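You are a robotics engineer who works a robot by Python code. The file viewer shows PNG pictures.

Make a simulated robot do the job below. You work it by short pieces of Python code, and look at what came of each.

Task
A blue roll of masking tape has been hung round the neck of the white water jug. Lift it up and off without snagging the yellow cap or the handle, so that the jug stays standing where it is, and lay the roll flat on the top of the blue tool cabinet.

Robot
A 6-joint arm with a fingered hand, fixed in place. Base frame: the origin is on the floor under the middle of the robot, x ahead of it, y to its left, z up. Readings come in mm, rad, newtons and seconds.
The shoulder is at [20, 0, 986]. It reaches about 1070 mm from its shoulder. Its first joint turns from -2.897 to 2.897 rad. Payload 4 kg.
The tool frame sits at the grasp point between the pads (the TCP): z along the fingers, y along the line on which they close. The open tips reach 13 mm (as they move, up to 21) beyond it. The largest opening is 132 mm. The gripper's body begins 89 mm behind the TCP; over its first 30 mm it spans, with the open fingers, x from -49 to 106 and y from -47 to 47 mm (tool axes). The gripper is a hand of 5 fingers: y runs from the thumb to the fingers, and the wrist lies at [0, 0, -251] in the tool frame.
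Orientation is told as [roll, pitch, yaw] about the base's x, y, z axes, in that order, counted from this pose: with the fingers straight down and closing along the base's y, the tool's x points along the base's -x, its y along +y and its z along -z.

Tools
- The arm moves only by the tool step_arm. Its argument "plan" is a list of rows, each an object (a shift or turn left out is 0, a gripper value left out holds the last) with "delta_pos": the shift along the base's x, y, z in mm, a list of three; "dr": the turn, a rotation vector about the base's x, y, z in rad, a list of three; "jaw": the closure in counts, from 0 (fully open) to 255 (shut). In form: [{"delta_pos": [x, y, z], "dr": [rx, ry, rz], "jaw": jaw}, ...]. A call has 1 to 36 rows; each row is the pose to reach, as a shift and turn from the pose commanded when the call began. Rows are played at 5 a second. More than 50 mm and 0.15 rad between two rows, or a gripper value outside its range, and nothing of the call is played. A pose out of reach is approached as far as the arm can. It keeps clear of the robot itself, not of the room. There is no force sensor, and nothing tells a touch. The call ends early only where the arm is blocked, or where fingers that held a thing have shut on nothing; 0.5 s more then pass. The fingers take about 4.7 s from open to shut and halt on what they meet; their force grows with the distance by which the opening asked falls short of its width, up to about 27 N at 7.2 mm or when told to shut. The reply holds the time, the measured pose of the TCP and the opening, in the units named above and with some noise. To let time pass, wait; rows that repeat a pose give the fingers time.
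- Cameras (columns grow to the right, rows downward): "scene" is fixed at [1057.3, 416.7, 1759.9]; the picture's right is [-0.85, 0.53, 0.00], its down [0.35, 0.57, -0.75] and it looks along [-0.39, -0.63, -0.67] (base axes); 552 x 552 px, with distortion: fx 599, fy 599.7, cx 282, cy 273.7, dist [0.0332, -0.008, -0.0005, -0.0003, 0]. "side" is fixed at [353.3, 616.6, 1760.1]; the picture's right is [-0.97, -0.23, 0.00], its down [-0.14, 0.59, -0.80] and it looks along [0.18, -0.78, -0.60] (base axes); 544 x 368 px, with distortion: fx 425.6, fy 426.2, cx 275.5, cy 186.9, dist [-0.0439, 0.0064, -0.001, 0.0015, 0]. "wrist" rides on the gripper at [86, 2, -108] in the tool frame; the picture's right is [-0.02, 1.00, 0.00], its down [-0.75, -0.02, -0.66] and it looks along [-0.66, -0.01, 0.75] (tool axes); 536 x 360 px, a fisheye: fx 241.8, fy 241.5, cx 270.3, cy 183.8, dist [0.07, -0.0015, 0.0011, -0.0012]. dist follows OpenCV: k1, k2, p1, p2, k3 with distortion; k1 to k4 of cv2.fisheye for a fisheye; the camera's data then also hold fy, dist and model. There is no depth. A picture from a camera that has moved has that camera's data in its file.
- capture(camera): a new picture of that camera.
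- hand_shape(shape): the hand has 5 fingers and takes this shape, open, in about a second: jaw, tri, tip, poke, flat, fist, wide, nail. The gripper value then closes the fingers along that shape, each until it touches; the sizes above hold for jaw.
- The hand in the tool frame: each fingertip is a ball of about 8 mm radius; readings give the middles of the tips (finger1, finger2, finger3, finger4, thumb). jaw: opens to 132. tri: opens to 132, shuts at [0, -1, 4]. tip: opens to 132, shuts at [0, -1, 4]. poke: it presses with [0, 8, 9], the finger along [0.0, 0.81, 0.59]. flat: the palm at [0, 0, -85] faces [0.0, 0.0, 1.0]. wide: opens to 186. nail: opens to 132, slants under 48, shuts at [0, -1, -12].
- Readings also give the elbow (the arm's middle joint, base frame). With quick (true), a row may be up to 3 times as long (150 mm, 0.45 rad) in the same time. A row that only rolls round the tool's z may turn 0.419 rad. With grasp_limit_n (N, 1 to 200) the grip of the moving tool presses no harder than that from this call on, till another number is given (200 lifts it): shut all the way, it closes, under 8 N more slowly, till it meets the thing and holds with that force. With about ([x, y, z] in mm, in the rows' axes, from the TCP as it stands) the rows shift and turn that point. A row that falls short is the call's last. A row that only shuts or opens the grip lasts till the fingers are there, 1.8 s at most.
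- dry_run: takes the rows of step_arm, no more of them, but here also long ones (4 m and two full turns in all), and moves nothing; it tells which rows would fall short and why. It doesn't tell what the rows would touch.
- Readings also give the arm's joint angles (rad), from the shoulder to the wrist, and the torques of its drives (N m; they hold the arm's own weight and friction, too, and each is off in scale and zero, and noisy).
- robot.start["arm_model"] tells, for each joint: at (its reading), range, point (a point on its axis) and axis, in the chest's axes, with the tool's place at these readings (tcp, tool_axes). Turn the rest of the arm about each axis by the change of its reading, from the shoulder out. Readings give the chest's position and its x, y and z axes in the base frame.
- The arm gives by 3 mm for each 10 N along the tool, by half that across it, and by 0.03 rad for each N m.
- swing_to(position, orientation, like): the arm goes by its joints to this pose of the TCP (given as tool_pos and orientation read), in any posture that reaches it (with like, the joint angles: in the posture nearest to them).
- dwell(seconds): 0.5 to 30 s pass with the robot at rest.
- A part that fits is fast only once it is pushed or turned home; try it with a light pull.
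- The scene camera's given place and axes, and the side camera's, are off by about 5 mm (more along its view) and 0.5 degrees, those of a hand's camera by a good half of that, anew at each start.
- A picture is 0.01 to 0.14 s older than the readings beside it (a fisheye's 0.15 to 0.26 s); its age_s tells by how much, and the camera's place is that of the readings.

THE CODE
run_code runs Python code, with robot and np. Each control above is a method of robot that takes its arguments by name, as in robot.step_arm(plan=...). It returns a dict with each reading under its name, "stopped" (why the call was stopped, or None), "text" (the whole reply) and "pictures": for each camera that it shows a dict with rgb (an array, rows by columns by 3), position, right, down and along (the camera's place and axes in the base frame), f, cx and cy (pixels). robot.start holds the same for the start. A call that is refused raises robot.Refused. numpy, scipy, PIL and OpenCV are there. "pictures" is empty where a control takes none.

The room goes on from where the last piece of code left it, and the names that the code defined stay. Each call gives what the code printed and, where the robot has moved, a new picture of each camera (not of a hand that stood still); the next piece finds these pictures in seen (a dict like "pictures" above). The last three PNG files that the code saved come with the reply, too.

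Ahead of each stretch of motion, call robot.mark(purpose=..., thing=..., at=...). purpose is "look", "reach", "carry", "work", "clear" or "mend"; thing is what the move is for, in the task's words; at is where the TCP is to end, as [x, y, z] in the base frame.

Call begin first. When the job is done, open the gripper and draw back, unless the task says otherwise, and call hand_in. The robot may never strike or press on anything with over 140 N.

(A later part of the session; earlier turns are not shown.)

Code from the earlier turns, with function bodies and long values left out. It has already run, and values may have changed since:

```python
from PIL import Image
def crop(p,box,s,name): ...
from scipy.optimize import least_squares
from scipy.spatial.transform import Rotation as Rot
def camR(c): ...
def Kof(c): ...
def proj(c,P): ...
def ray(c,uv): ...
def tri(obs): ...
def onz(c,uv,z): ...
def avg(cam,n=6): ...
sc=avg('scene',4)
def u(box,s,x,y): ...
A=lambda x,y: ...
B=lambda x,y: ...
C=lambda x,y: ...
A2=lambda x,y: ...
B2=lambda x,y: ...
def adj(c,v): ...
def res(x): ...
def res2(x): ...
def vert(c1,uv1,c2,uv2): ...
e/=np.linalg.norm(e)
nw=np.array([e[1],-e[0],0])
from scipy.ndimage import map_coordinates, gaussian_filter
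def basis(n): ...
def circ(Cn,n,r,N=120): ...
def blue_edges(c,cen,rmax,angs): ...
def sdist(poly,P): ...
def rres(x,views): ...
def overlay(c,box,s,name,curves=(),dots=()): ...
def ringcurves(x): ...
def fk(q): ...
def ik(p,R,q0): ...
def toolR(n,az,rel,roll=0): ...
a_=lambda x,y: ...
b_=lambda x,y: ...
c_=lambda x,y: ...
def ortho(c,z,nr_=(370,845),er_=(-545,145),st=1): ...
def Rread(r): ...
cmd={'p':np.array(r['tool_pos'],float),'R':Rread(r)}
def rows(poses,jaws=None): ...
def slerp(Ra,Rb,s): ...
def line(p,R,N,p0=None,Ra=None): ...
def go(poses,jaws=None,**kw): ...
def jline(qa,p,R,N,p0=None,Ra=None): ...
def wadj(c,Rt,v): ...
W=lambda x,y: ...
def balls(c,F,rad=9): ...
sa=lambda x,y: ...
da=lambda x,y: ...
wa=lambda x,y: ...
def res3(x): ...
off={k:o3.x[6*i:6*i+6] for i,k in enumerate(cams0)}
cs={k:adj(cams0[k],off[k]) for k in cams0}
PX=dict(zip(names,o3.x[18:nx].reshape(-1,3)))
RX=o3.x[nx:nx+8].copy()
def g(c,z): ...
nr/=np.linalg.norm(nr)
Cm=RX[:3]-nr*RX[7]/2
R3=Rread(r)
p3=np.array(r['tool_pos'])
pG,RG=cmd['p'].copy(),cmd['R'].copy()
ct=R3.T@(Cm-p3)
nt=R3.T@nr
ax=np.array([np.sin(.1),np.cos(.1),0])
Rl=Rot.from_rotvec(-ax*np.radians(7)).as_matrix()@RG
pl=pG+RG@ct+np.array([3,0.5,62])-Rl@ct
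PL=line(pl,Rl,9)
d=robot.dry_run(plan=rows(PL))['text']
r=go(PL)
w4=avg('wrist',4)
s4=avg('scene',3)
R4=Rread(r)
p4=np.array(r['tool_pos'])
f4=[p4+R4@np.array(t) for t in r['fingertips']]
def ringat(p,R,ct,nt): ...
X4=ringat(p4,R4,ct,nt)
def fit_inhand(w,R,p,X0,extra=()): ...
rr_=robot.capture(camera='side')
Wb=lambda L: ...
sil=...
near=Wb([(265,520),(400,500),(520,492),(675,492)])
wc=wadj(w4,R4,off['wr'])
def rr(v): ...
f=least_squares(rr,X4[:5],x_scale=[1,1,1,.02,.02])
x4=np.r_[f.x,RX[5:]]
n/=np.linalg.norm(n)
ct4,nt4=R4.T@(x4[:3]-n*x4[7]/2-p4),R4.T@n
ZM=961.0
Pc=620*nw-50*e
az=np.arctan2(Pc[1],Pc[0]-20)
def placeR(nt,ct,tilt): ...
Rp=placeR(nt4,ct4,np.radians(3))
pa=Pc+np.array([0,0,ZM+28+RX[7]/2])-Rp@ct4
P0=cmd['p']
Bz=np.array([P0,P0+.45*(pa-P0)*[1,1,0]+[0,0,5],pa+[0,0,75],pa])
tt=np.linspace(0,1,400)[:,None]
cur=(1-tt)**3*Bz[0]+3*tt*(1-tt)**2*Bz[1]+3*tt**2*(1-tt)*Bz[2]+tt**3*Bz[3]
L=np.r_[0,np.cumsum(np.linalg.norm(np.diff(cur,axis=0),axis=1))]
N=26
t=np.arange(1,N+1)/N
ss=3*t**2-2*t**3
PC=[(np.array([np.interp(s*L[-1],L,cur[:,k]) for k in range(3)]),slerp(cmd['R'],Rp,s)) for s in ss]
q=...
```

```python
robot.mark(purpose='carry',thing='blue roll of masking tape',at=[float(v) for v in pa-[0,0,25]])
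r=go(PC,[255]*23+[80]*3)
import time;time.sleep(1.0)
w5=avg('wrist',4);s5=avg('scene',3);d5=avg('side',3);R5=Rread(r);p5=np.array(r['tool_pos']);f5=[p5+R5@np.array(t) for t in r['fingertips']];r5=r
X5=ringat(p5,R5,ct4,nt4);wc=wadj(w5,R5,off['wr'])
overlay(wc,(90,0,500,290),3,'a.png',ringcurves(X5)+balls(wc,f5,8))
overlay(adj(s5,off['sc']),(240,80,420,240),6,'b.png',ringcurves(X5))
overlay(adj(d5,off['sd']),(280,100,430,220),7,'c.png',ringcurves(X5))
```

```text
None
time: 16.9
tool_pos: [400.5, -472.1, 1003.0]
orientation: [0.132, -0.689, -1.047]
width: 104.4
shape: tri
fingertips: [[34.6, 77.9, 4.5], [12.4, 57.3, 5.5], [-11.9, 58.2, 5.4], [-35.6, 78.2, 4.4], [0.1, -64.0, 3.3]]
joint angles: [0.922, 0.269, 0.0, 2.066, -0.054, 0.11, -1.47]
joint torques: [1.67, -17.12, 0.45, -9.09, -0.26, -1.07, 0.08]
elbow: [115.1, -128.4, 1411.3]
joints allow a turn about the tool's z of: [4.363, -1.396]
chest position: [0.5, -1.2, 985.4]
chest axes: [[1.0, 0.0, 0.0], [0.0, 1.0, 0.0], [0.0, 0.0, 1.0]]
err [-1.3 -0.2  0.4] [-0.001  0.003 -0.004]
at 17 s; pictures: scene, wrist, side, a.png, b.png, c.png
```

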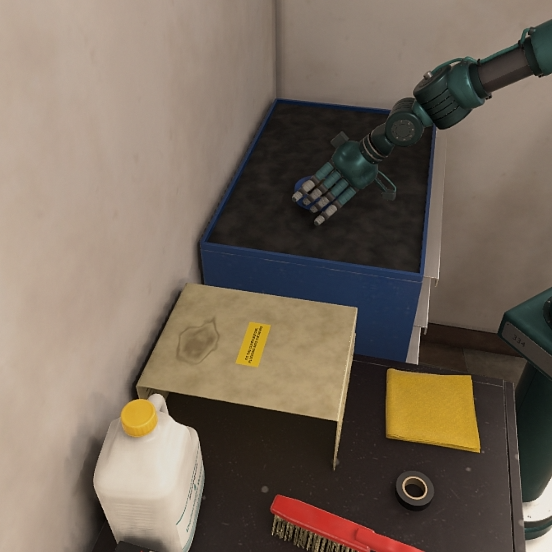

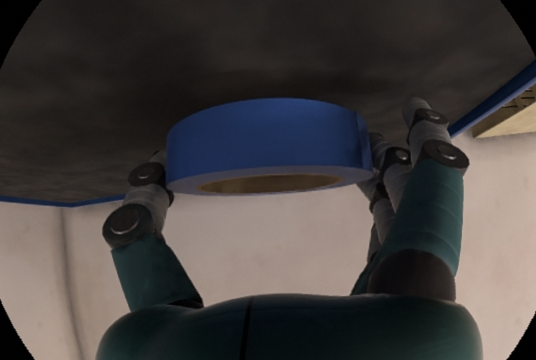

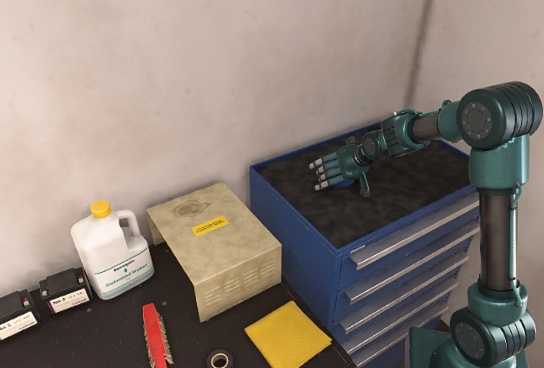

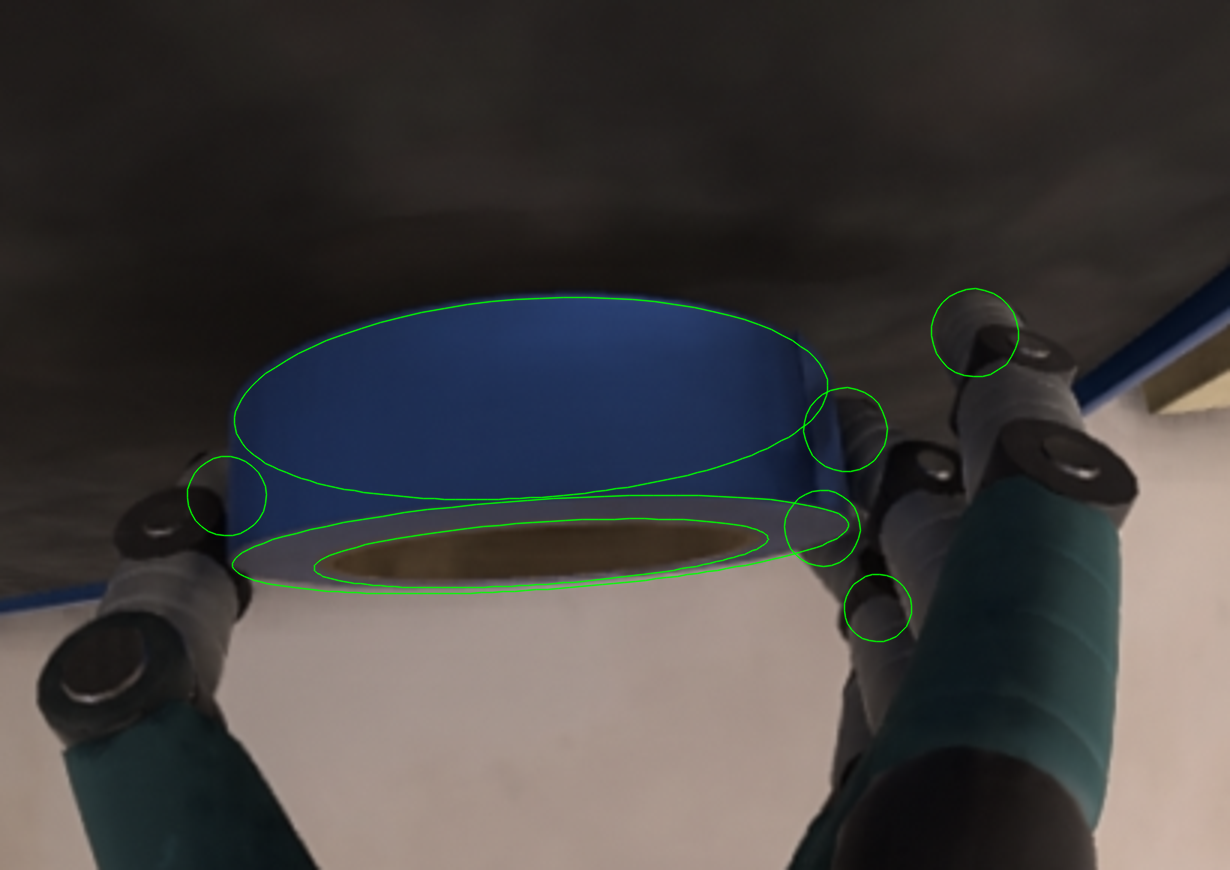

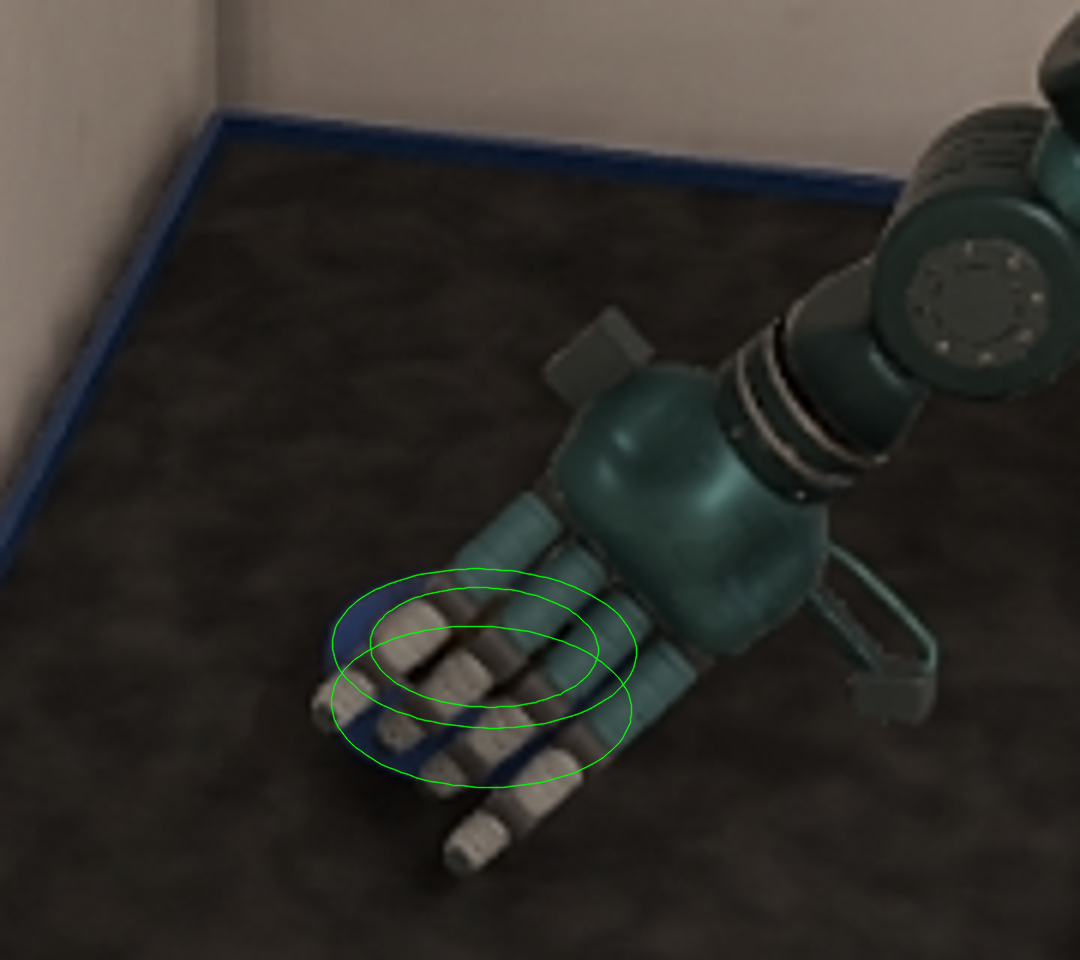

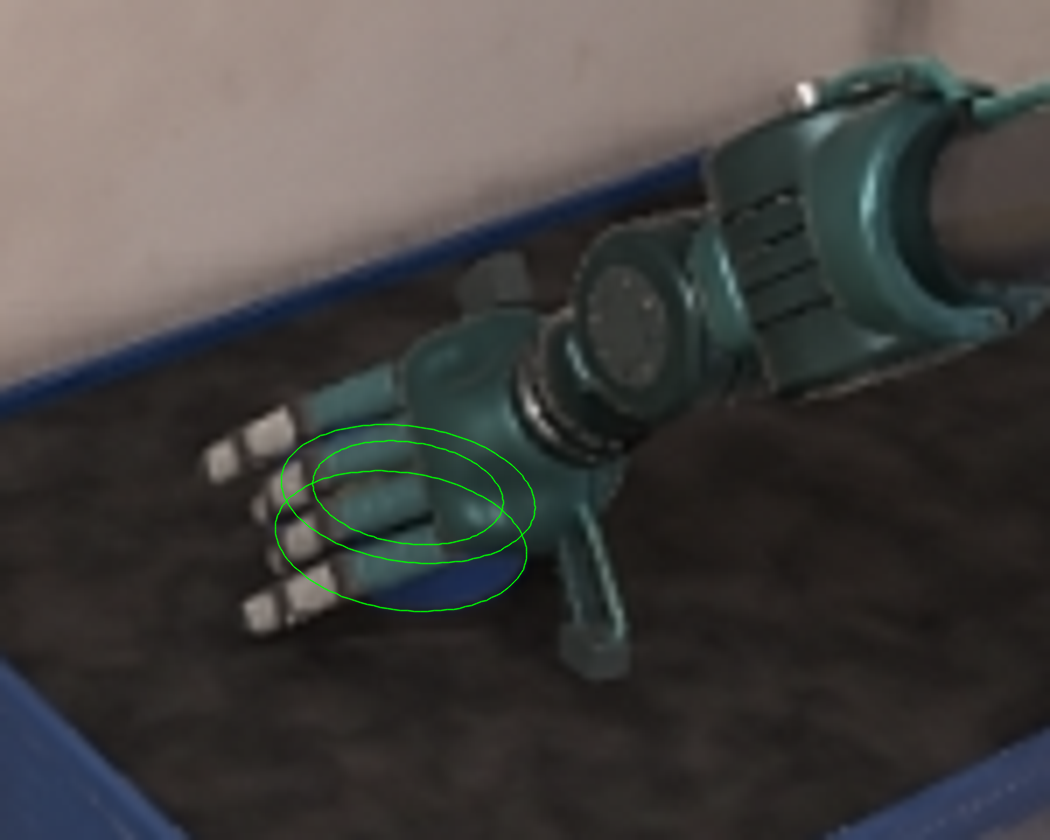

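```python
def g2(c,z):
    a=ortho(c,z,(545,590),(-135,0),1).astype(float).mean(2);a=gaussian_filter(a,2.5)-gaussian_filter(a,12);return (a-a.mean())/a.std()
for z in range(953,970,2): print(z,[round((g2(cs[k],961)*g2(wc,z)).mean(),3) for k in('sc','wr')])
Wc=lambda x,y:u((90,0),3,x,y)
for nm,uv,axv,val in [('left rim outer top',Wc(1140,380),e,PX['cabBL']@e),('left rim foot',Wc(1150,325),e,PX['cabBL']@e-8),('back rim top',Wc(50,606),nw,PX['cabBL']@nw),('back rim foot',Wc(50,592),nw,PX['cabBL']@nw-8)]:
    d=ray(wc,uv)[0];print(nm,(wc['position']+d*(val-wc['position']@axv)/(d@axv)).round(1))
from scipy.optimize import minimize
FT=np.array(r['fingertips']);rad=np.array([8,8,8,8,9.])
Rf=placeR(nt4,ct4,0)
def pose(v):
    R=Rot.from_rotvec([v[0]/100,v[1]/100,0]).as_matrix()@Rf;return Pc+np.array([0,0,ZM+v[2]+12.5])-R@ct4,R
def gaps(v):
    p,R=pose(v);n=R@nt4
    return np.r_[(p+FT@R.T)[:,2]-rad-ZM,(p+R@ct4-12.5*n)[2]-55.6*np.hypot(n[0],n[1])-ZM]
m=minimize(lambda v:v[2],[5,-5,10],constraints={'type':'ineq','fun':lambda v:gaps(v)-np.array([1,1,1,1,1,-.5])},method='SLSQP')
print(m.x,gaps(m.x).round(1),np.degrees(np.hypot(*m.x[:2])/100));pf,Rfin=pose(m.x);print(pf,Rot.from_matrix(Rfin@cmd['R'].T).as_rotvec())
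print(robot.dry_run(plan=rows(line(pf,Rfin,7)))['text'])
```

```text
953 [np.float64(0.226), np.float64(0.233)]
955 [np.float64(0.285), np.float64(0.288)]
957 [np.float64(0.334), np.float64(0.335)]
959 [np.float64(0.36), np.float64(0.36)]
961 [np.float64(0.358), np.float64(0.361)]
963 [np.float64(0.314), np.float64(0.319)]
965 [np.float64(0.242), np.float64(0.253)]
967 [np.float64(0.161), np.float64(0.176)]
969 [np.float64(0.094), np.float64(0.108)]
left rim outer top [ 592.3 -397.9  970.4]
left rim foot [ 570.3 -387.1  960.4]
back rim top [ 296.2 -883.8  967.5]
back rim foot [ 297.  -871.8  960. ]
[14.50353835  0.49205078  7.40892559] [ 1.   9.6 23.2 39.7  1.  -0.5] 8.314696299196951
[ 401.83534217 -472.03100596  982.32497003] [0.10287433 0.03590932 0.0023551 ]
every row is in reach
fingertips at the last pose, as now bent (base frame): [[453.0, -405.0, 970.0], [445.0, -434.0, 979.0], [456.0, -450.0, 992.0], [482.0, -456.0, 1008.0], [351.0, -509.0, 971.0]]
at 17 s; pictures: scene, wrist, side
```

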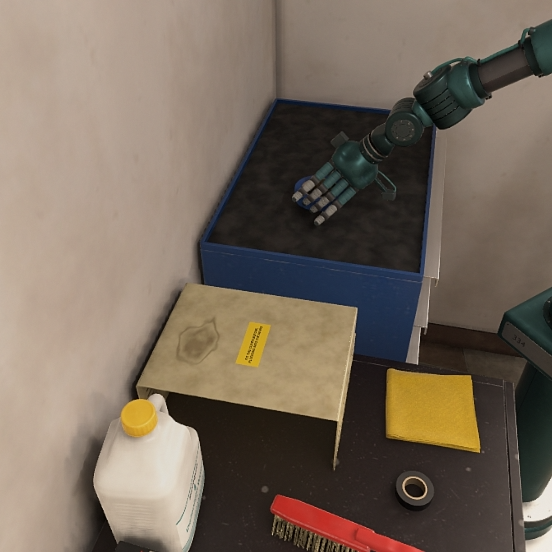

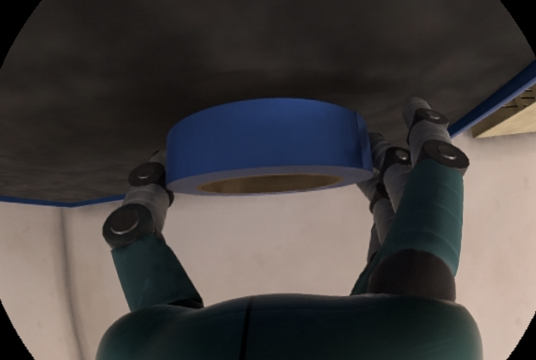

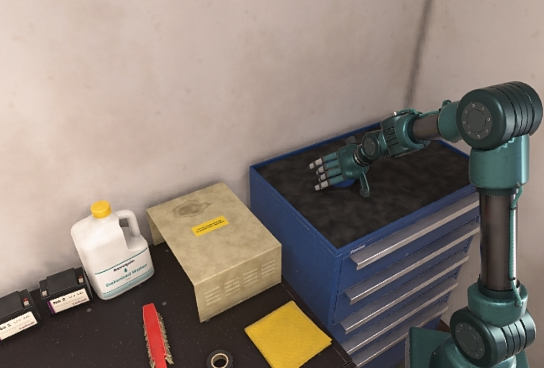

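```python
pf2=pf-np.array([0,0,1.3])
robot.mark(purpose='carry',thing='blue roll of masking tape',at=[float(v) for v in pf2])
r=go(line(pf2,Rfin,7))
w6=avg('wrist',3);R6=Rread(r);p6=np.array(r['tool_pos']);f6=[p6+R6@np.array(t) for t in r['fingertips']];print(np.round(f6,1))
X6=ringat(p6,R6,ct4,nt4);wc=wadj(w6,R6,off['wr']);wc['rgb']=np.clip(wc['rgb']*1.6,0,255).astype(np.uint8)
overlay(wc,(90,0,500,290),3,'a.png',ringcurves(X6)+balls(wc,f6,8))
```

```text
None
time: 18.6
tool_pos: [401.4, -473.0, 983.1]
orientation: [0.155, -0.588, -1.058]
width: 104.4
shape: tri
fingertips: [[34.6, 77.9, 4.5], [12.4, 57.3, 5.5], [-12.1, 59.5, 5.0], [-35.6, 78.2, 4.4], [0.1, -64.0, 3.3]]
joint angles: [0.944, 0.312, 0.0, 2.016, -0.094, 0.213, -1.456]
joint torques: [1.58, -15.13, 0.55, -6.74, 0.04, -0.16, 0.22]
elbow: [125.8, -144.4, 1406.1]
joints allow a turn about the tool's z of: [4.363, -1.396]
chest position: [0.5, -1.2, 985.4]
chest axes: [[1.0, 0.0, 0.0], [0.0, 1.0, 0.0], [0.0, 0.0, 1.0]]
err [-0.4 -1.   2.1] [-0.008  0.001 -0.004]
[[ 452.9 -406.1  970.2]
 [ 445.5 -434.2  979.1]
 [ 457.1 -450.5  993.3]
 [ 481.7 -456.8 1009.3]
 [ 350.3 -510.1  972.1]]
at 19 s; pictures: scene, wrist, side, a.png
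```

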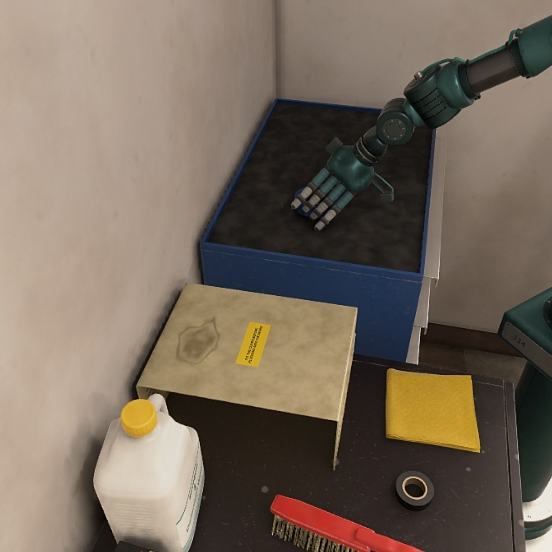

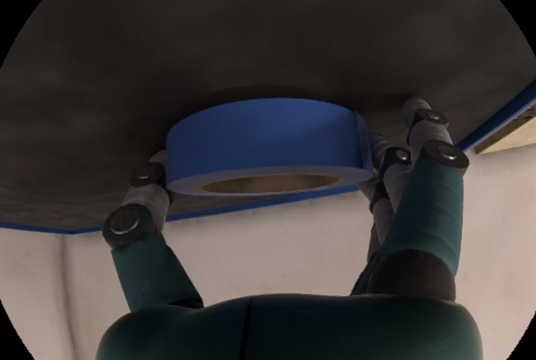

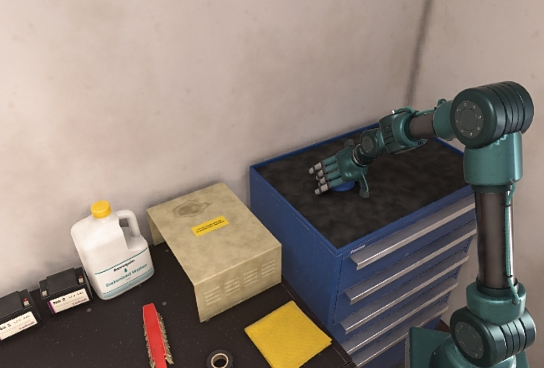

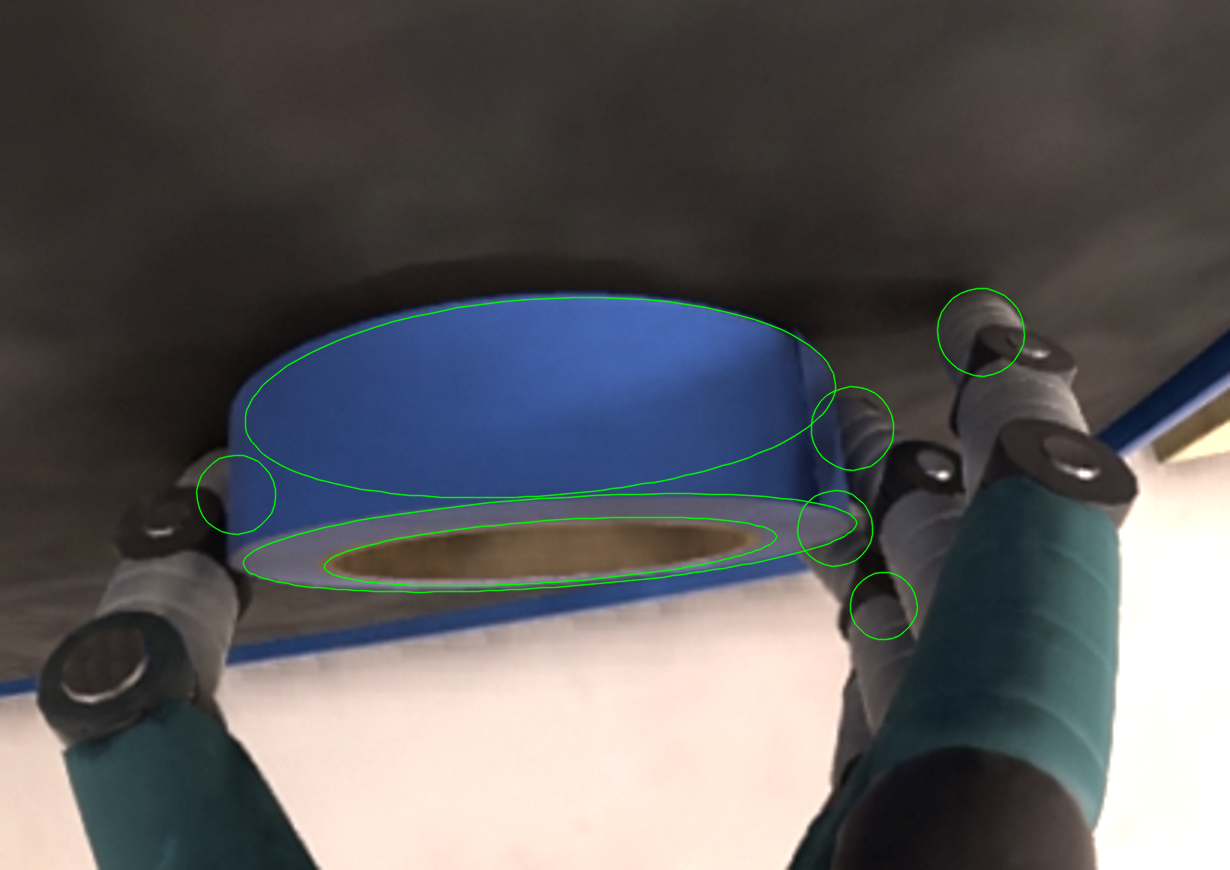

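```python
pe=cmd['p']+np.array([0,0,125])-55*np.array([np.cos(az),np.sin(az),0])
PE=line(pe,cmd['R'],8)
d=robot.dry_run(plan=rows(PE))['text'];assert 'every row' in d
robot.mark(purpose='clear',thing='blue roll of masking tape',at=[float(v) for v in pe])
r=go([(cmd['p'],cmd['R'])],[0])
assert r['width']>126
r=go(PE)
w7=avg('wrist',2);s7=avg('scene',4);d7=avg('side',4)
X7=np.r_[Pc[:2],961+RX[7],0,0,RX[5:]]
overlay(adj(s7,off['sc']),(240,120,400,260),6,'a.png',ringcurves(X7))
overlay(adj(d7,off['sd']),(280,110,420,220),7,'b.png',ringcurves(X7))
Image.fromarray(np.hstack([sc['rgb'],s7['rgb'],np.clip(np.abs(sc['rgb'].astype(int)-s7['rgb'])*4,0,255).astype(np.uint8)])).save('c.png')
```

```text
None
time: 20.3
tool_pos: [401.3, -471.9, 980.6]
orientation: [0.158, -0.584, -1.059]
width: 131.3
shape: tri
fingertips: [[34.7, 102.6, -12.3], [11.7, 75.2, 5.2], [-12.0, 73.8, 4.9], [-34.6, 102.2, -11.6], [-0.3, -79.7, 1.3]]
joint angles: [0.944, 0.314, 0.0, 2.018, -0.094, 0.215, -1.454]
joint torques: [1.17, -16.87, 0.62, -8.4, -0.47, -0.65, 0.08]
elbow: [124.5, -143.5, 1402.2]
joints allow a turn about the tool's z of: [4.363, -1.396]
chest position: [0.5, -1.2, 985.4]
chest axes: [[1.0, 0.0, 0.0], [0.0, 1.0, 0.0], [0.0, 0.0, 1.0]]
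err [-0.5  0.1 -0.4] [-0.003  0.001 -0.003]
None
time: 22.3
tool_pos: [366.0, -430.5, 1106.2]
orientation: [0.16, -0.582, -1.061]
width: 131.3
shape: tri
fingertips: [[34.7, 102.6, -12.3], [11.7, 75.2, 5.2], [-12.0, 73.8, 4.9], [-34.6, 102.2, -11.6], [0.7, -75.9, 3.7]]
joint angles: [0.958, 0.073, 0.0, 1.958, -0.119, 0.511, -1.426]
joint torques: [1.82, -11.95, 0.64, -9.96, -0.27, -0.67, 0.07]
elbow: [63.2, -61.4, 1435.8]
joints allow a turn about the tool's z of: [4.363, -1.571]
chest position: [0.5, -1.2, 985.4]
chest axes: [[1.0, 0.0, 0.0], [0.0, 1.0, 0.0], [0.0, 0.0, 1.0]]
err [-1.4 -1.3  0.2] [-0.     0.    -0.004]
at 22 s; pictures: scene, wrist, side, a.png, b.png, c.png
```

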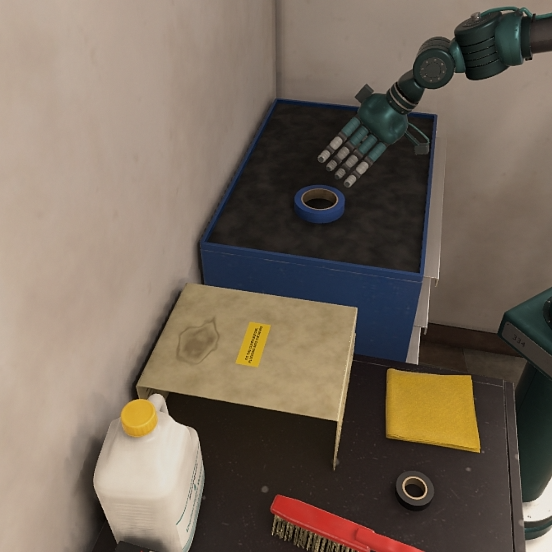

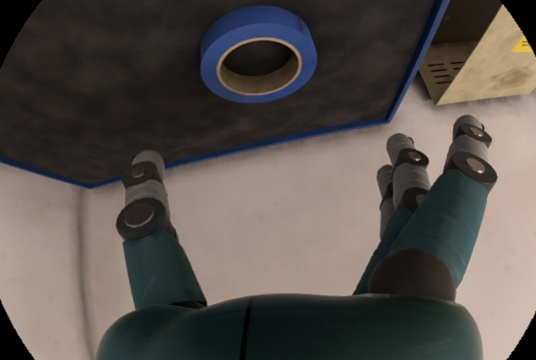

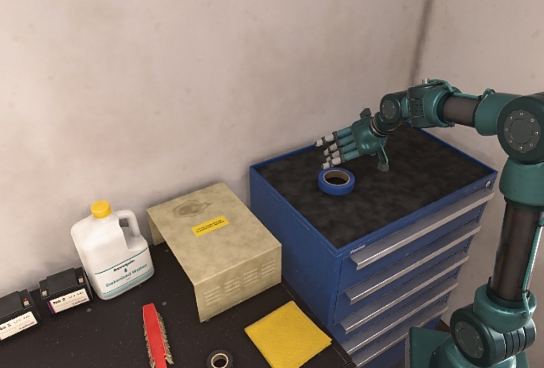

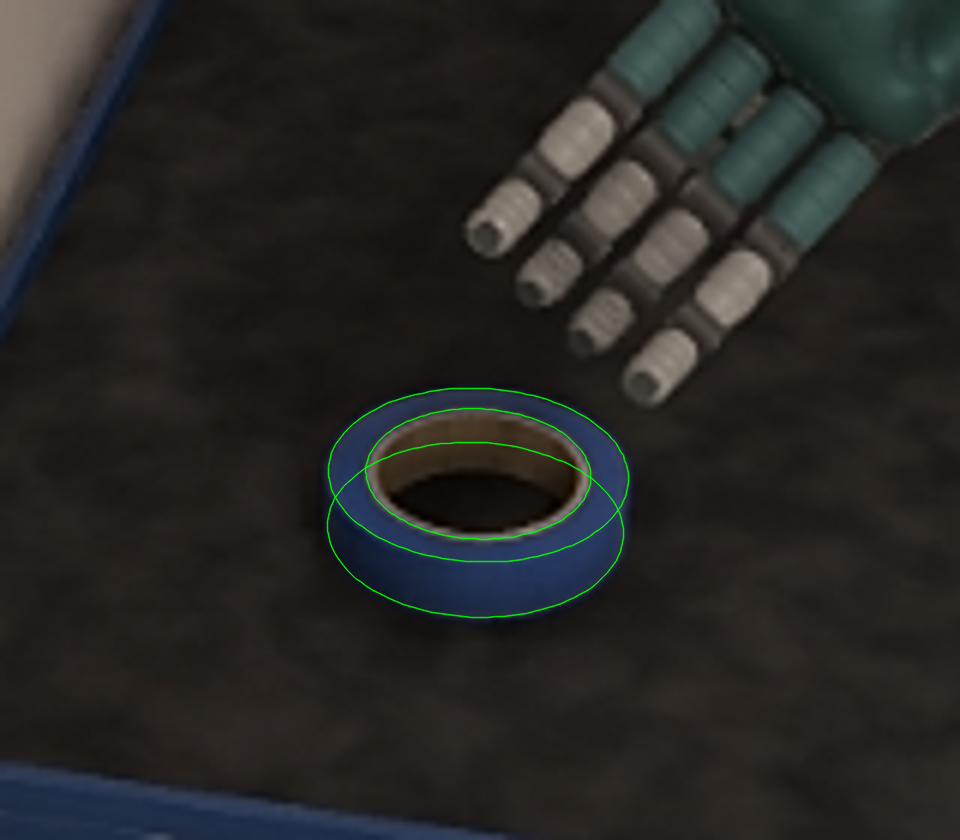

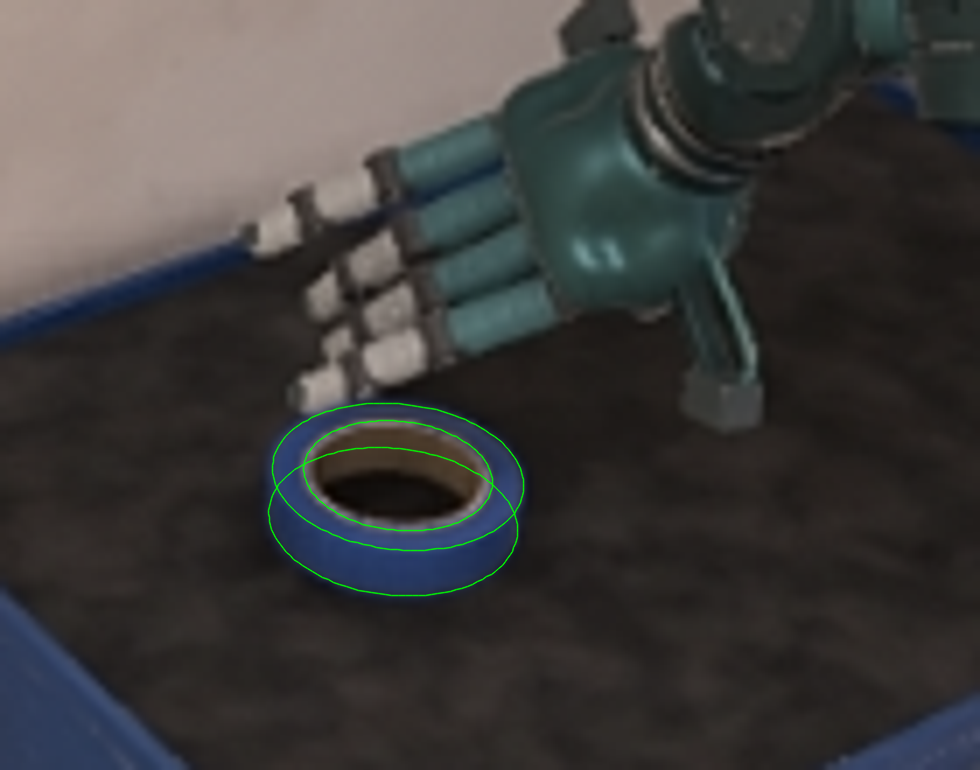

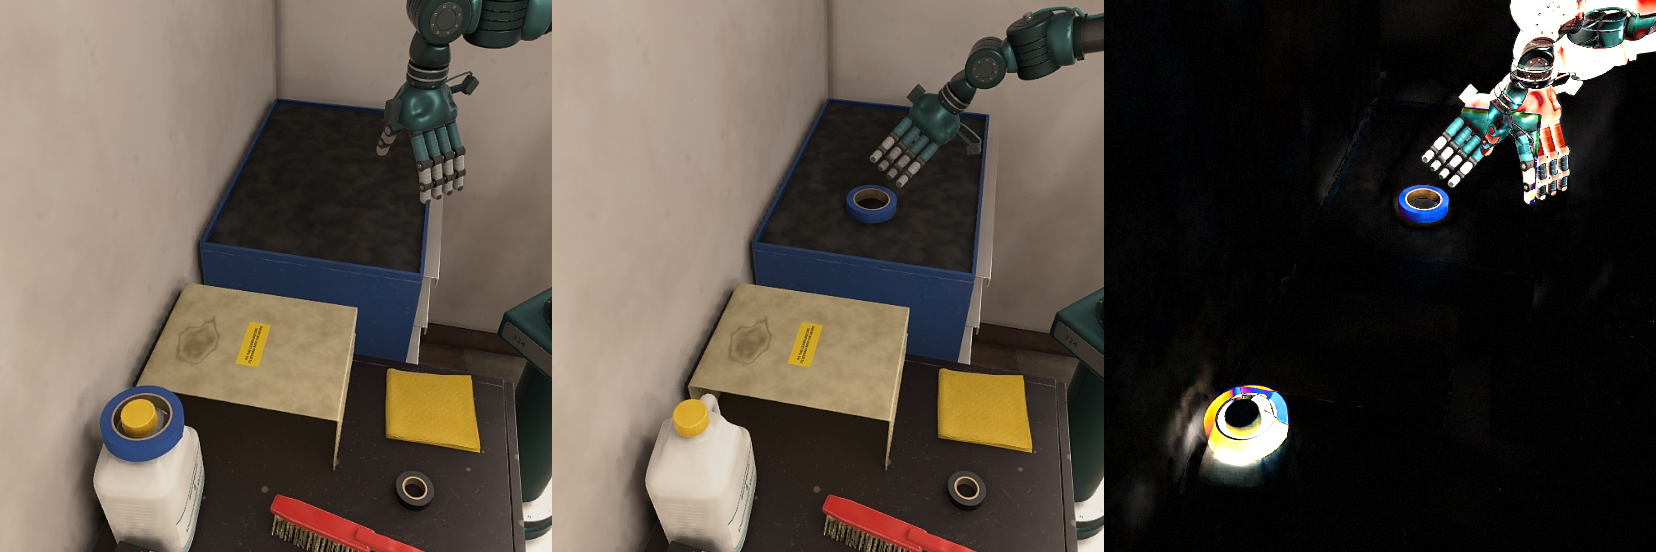

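Request:
hand_in()

```text
Handed in.
```

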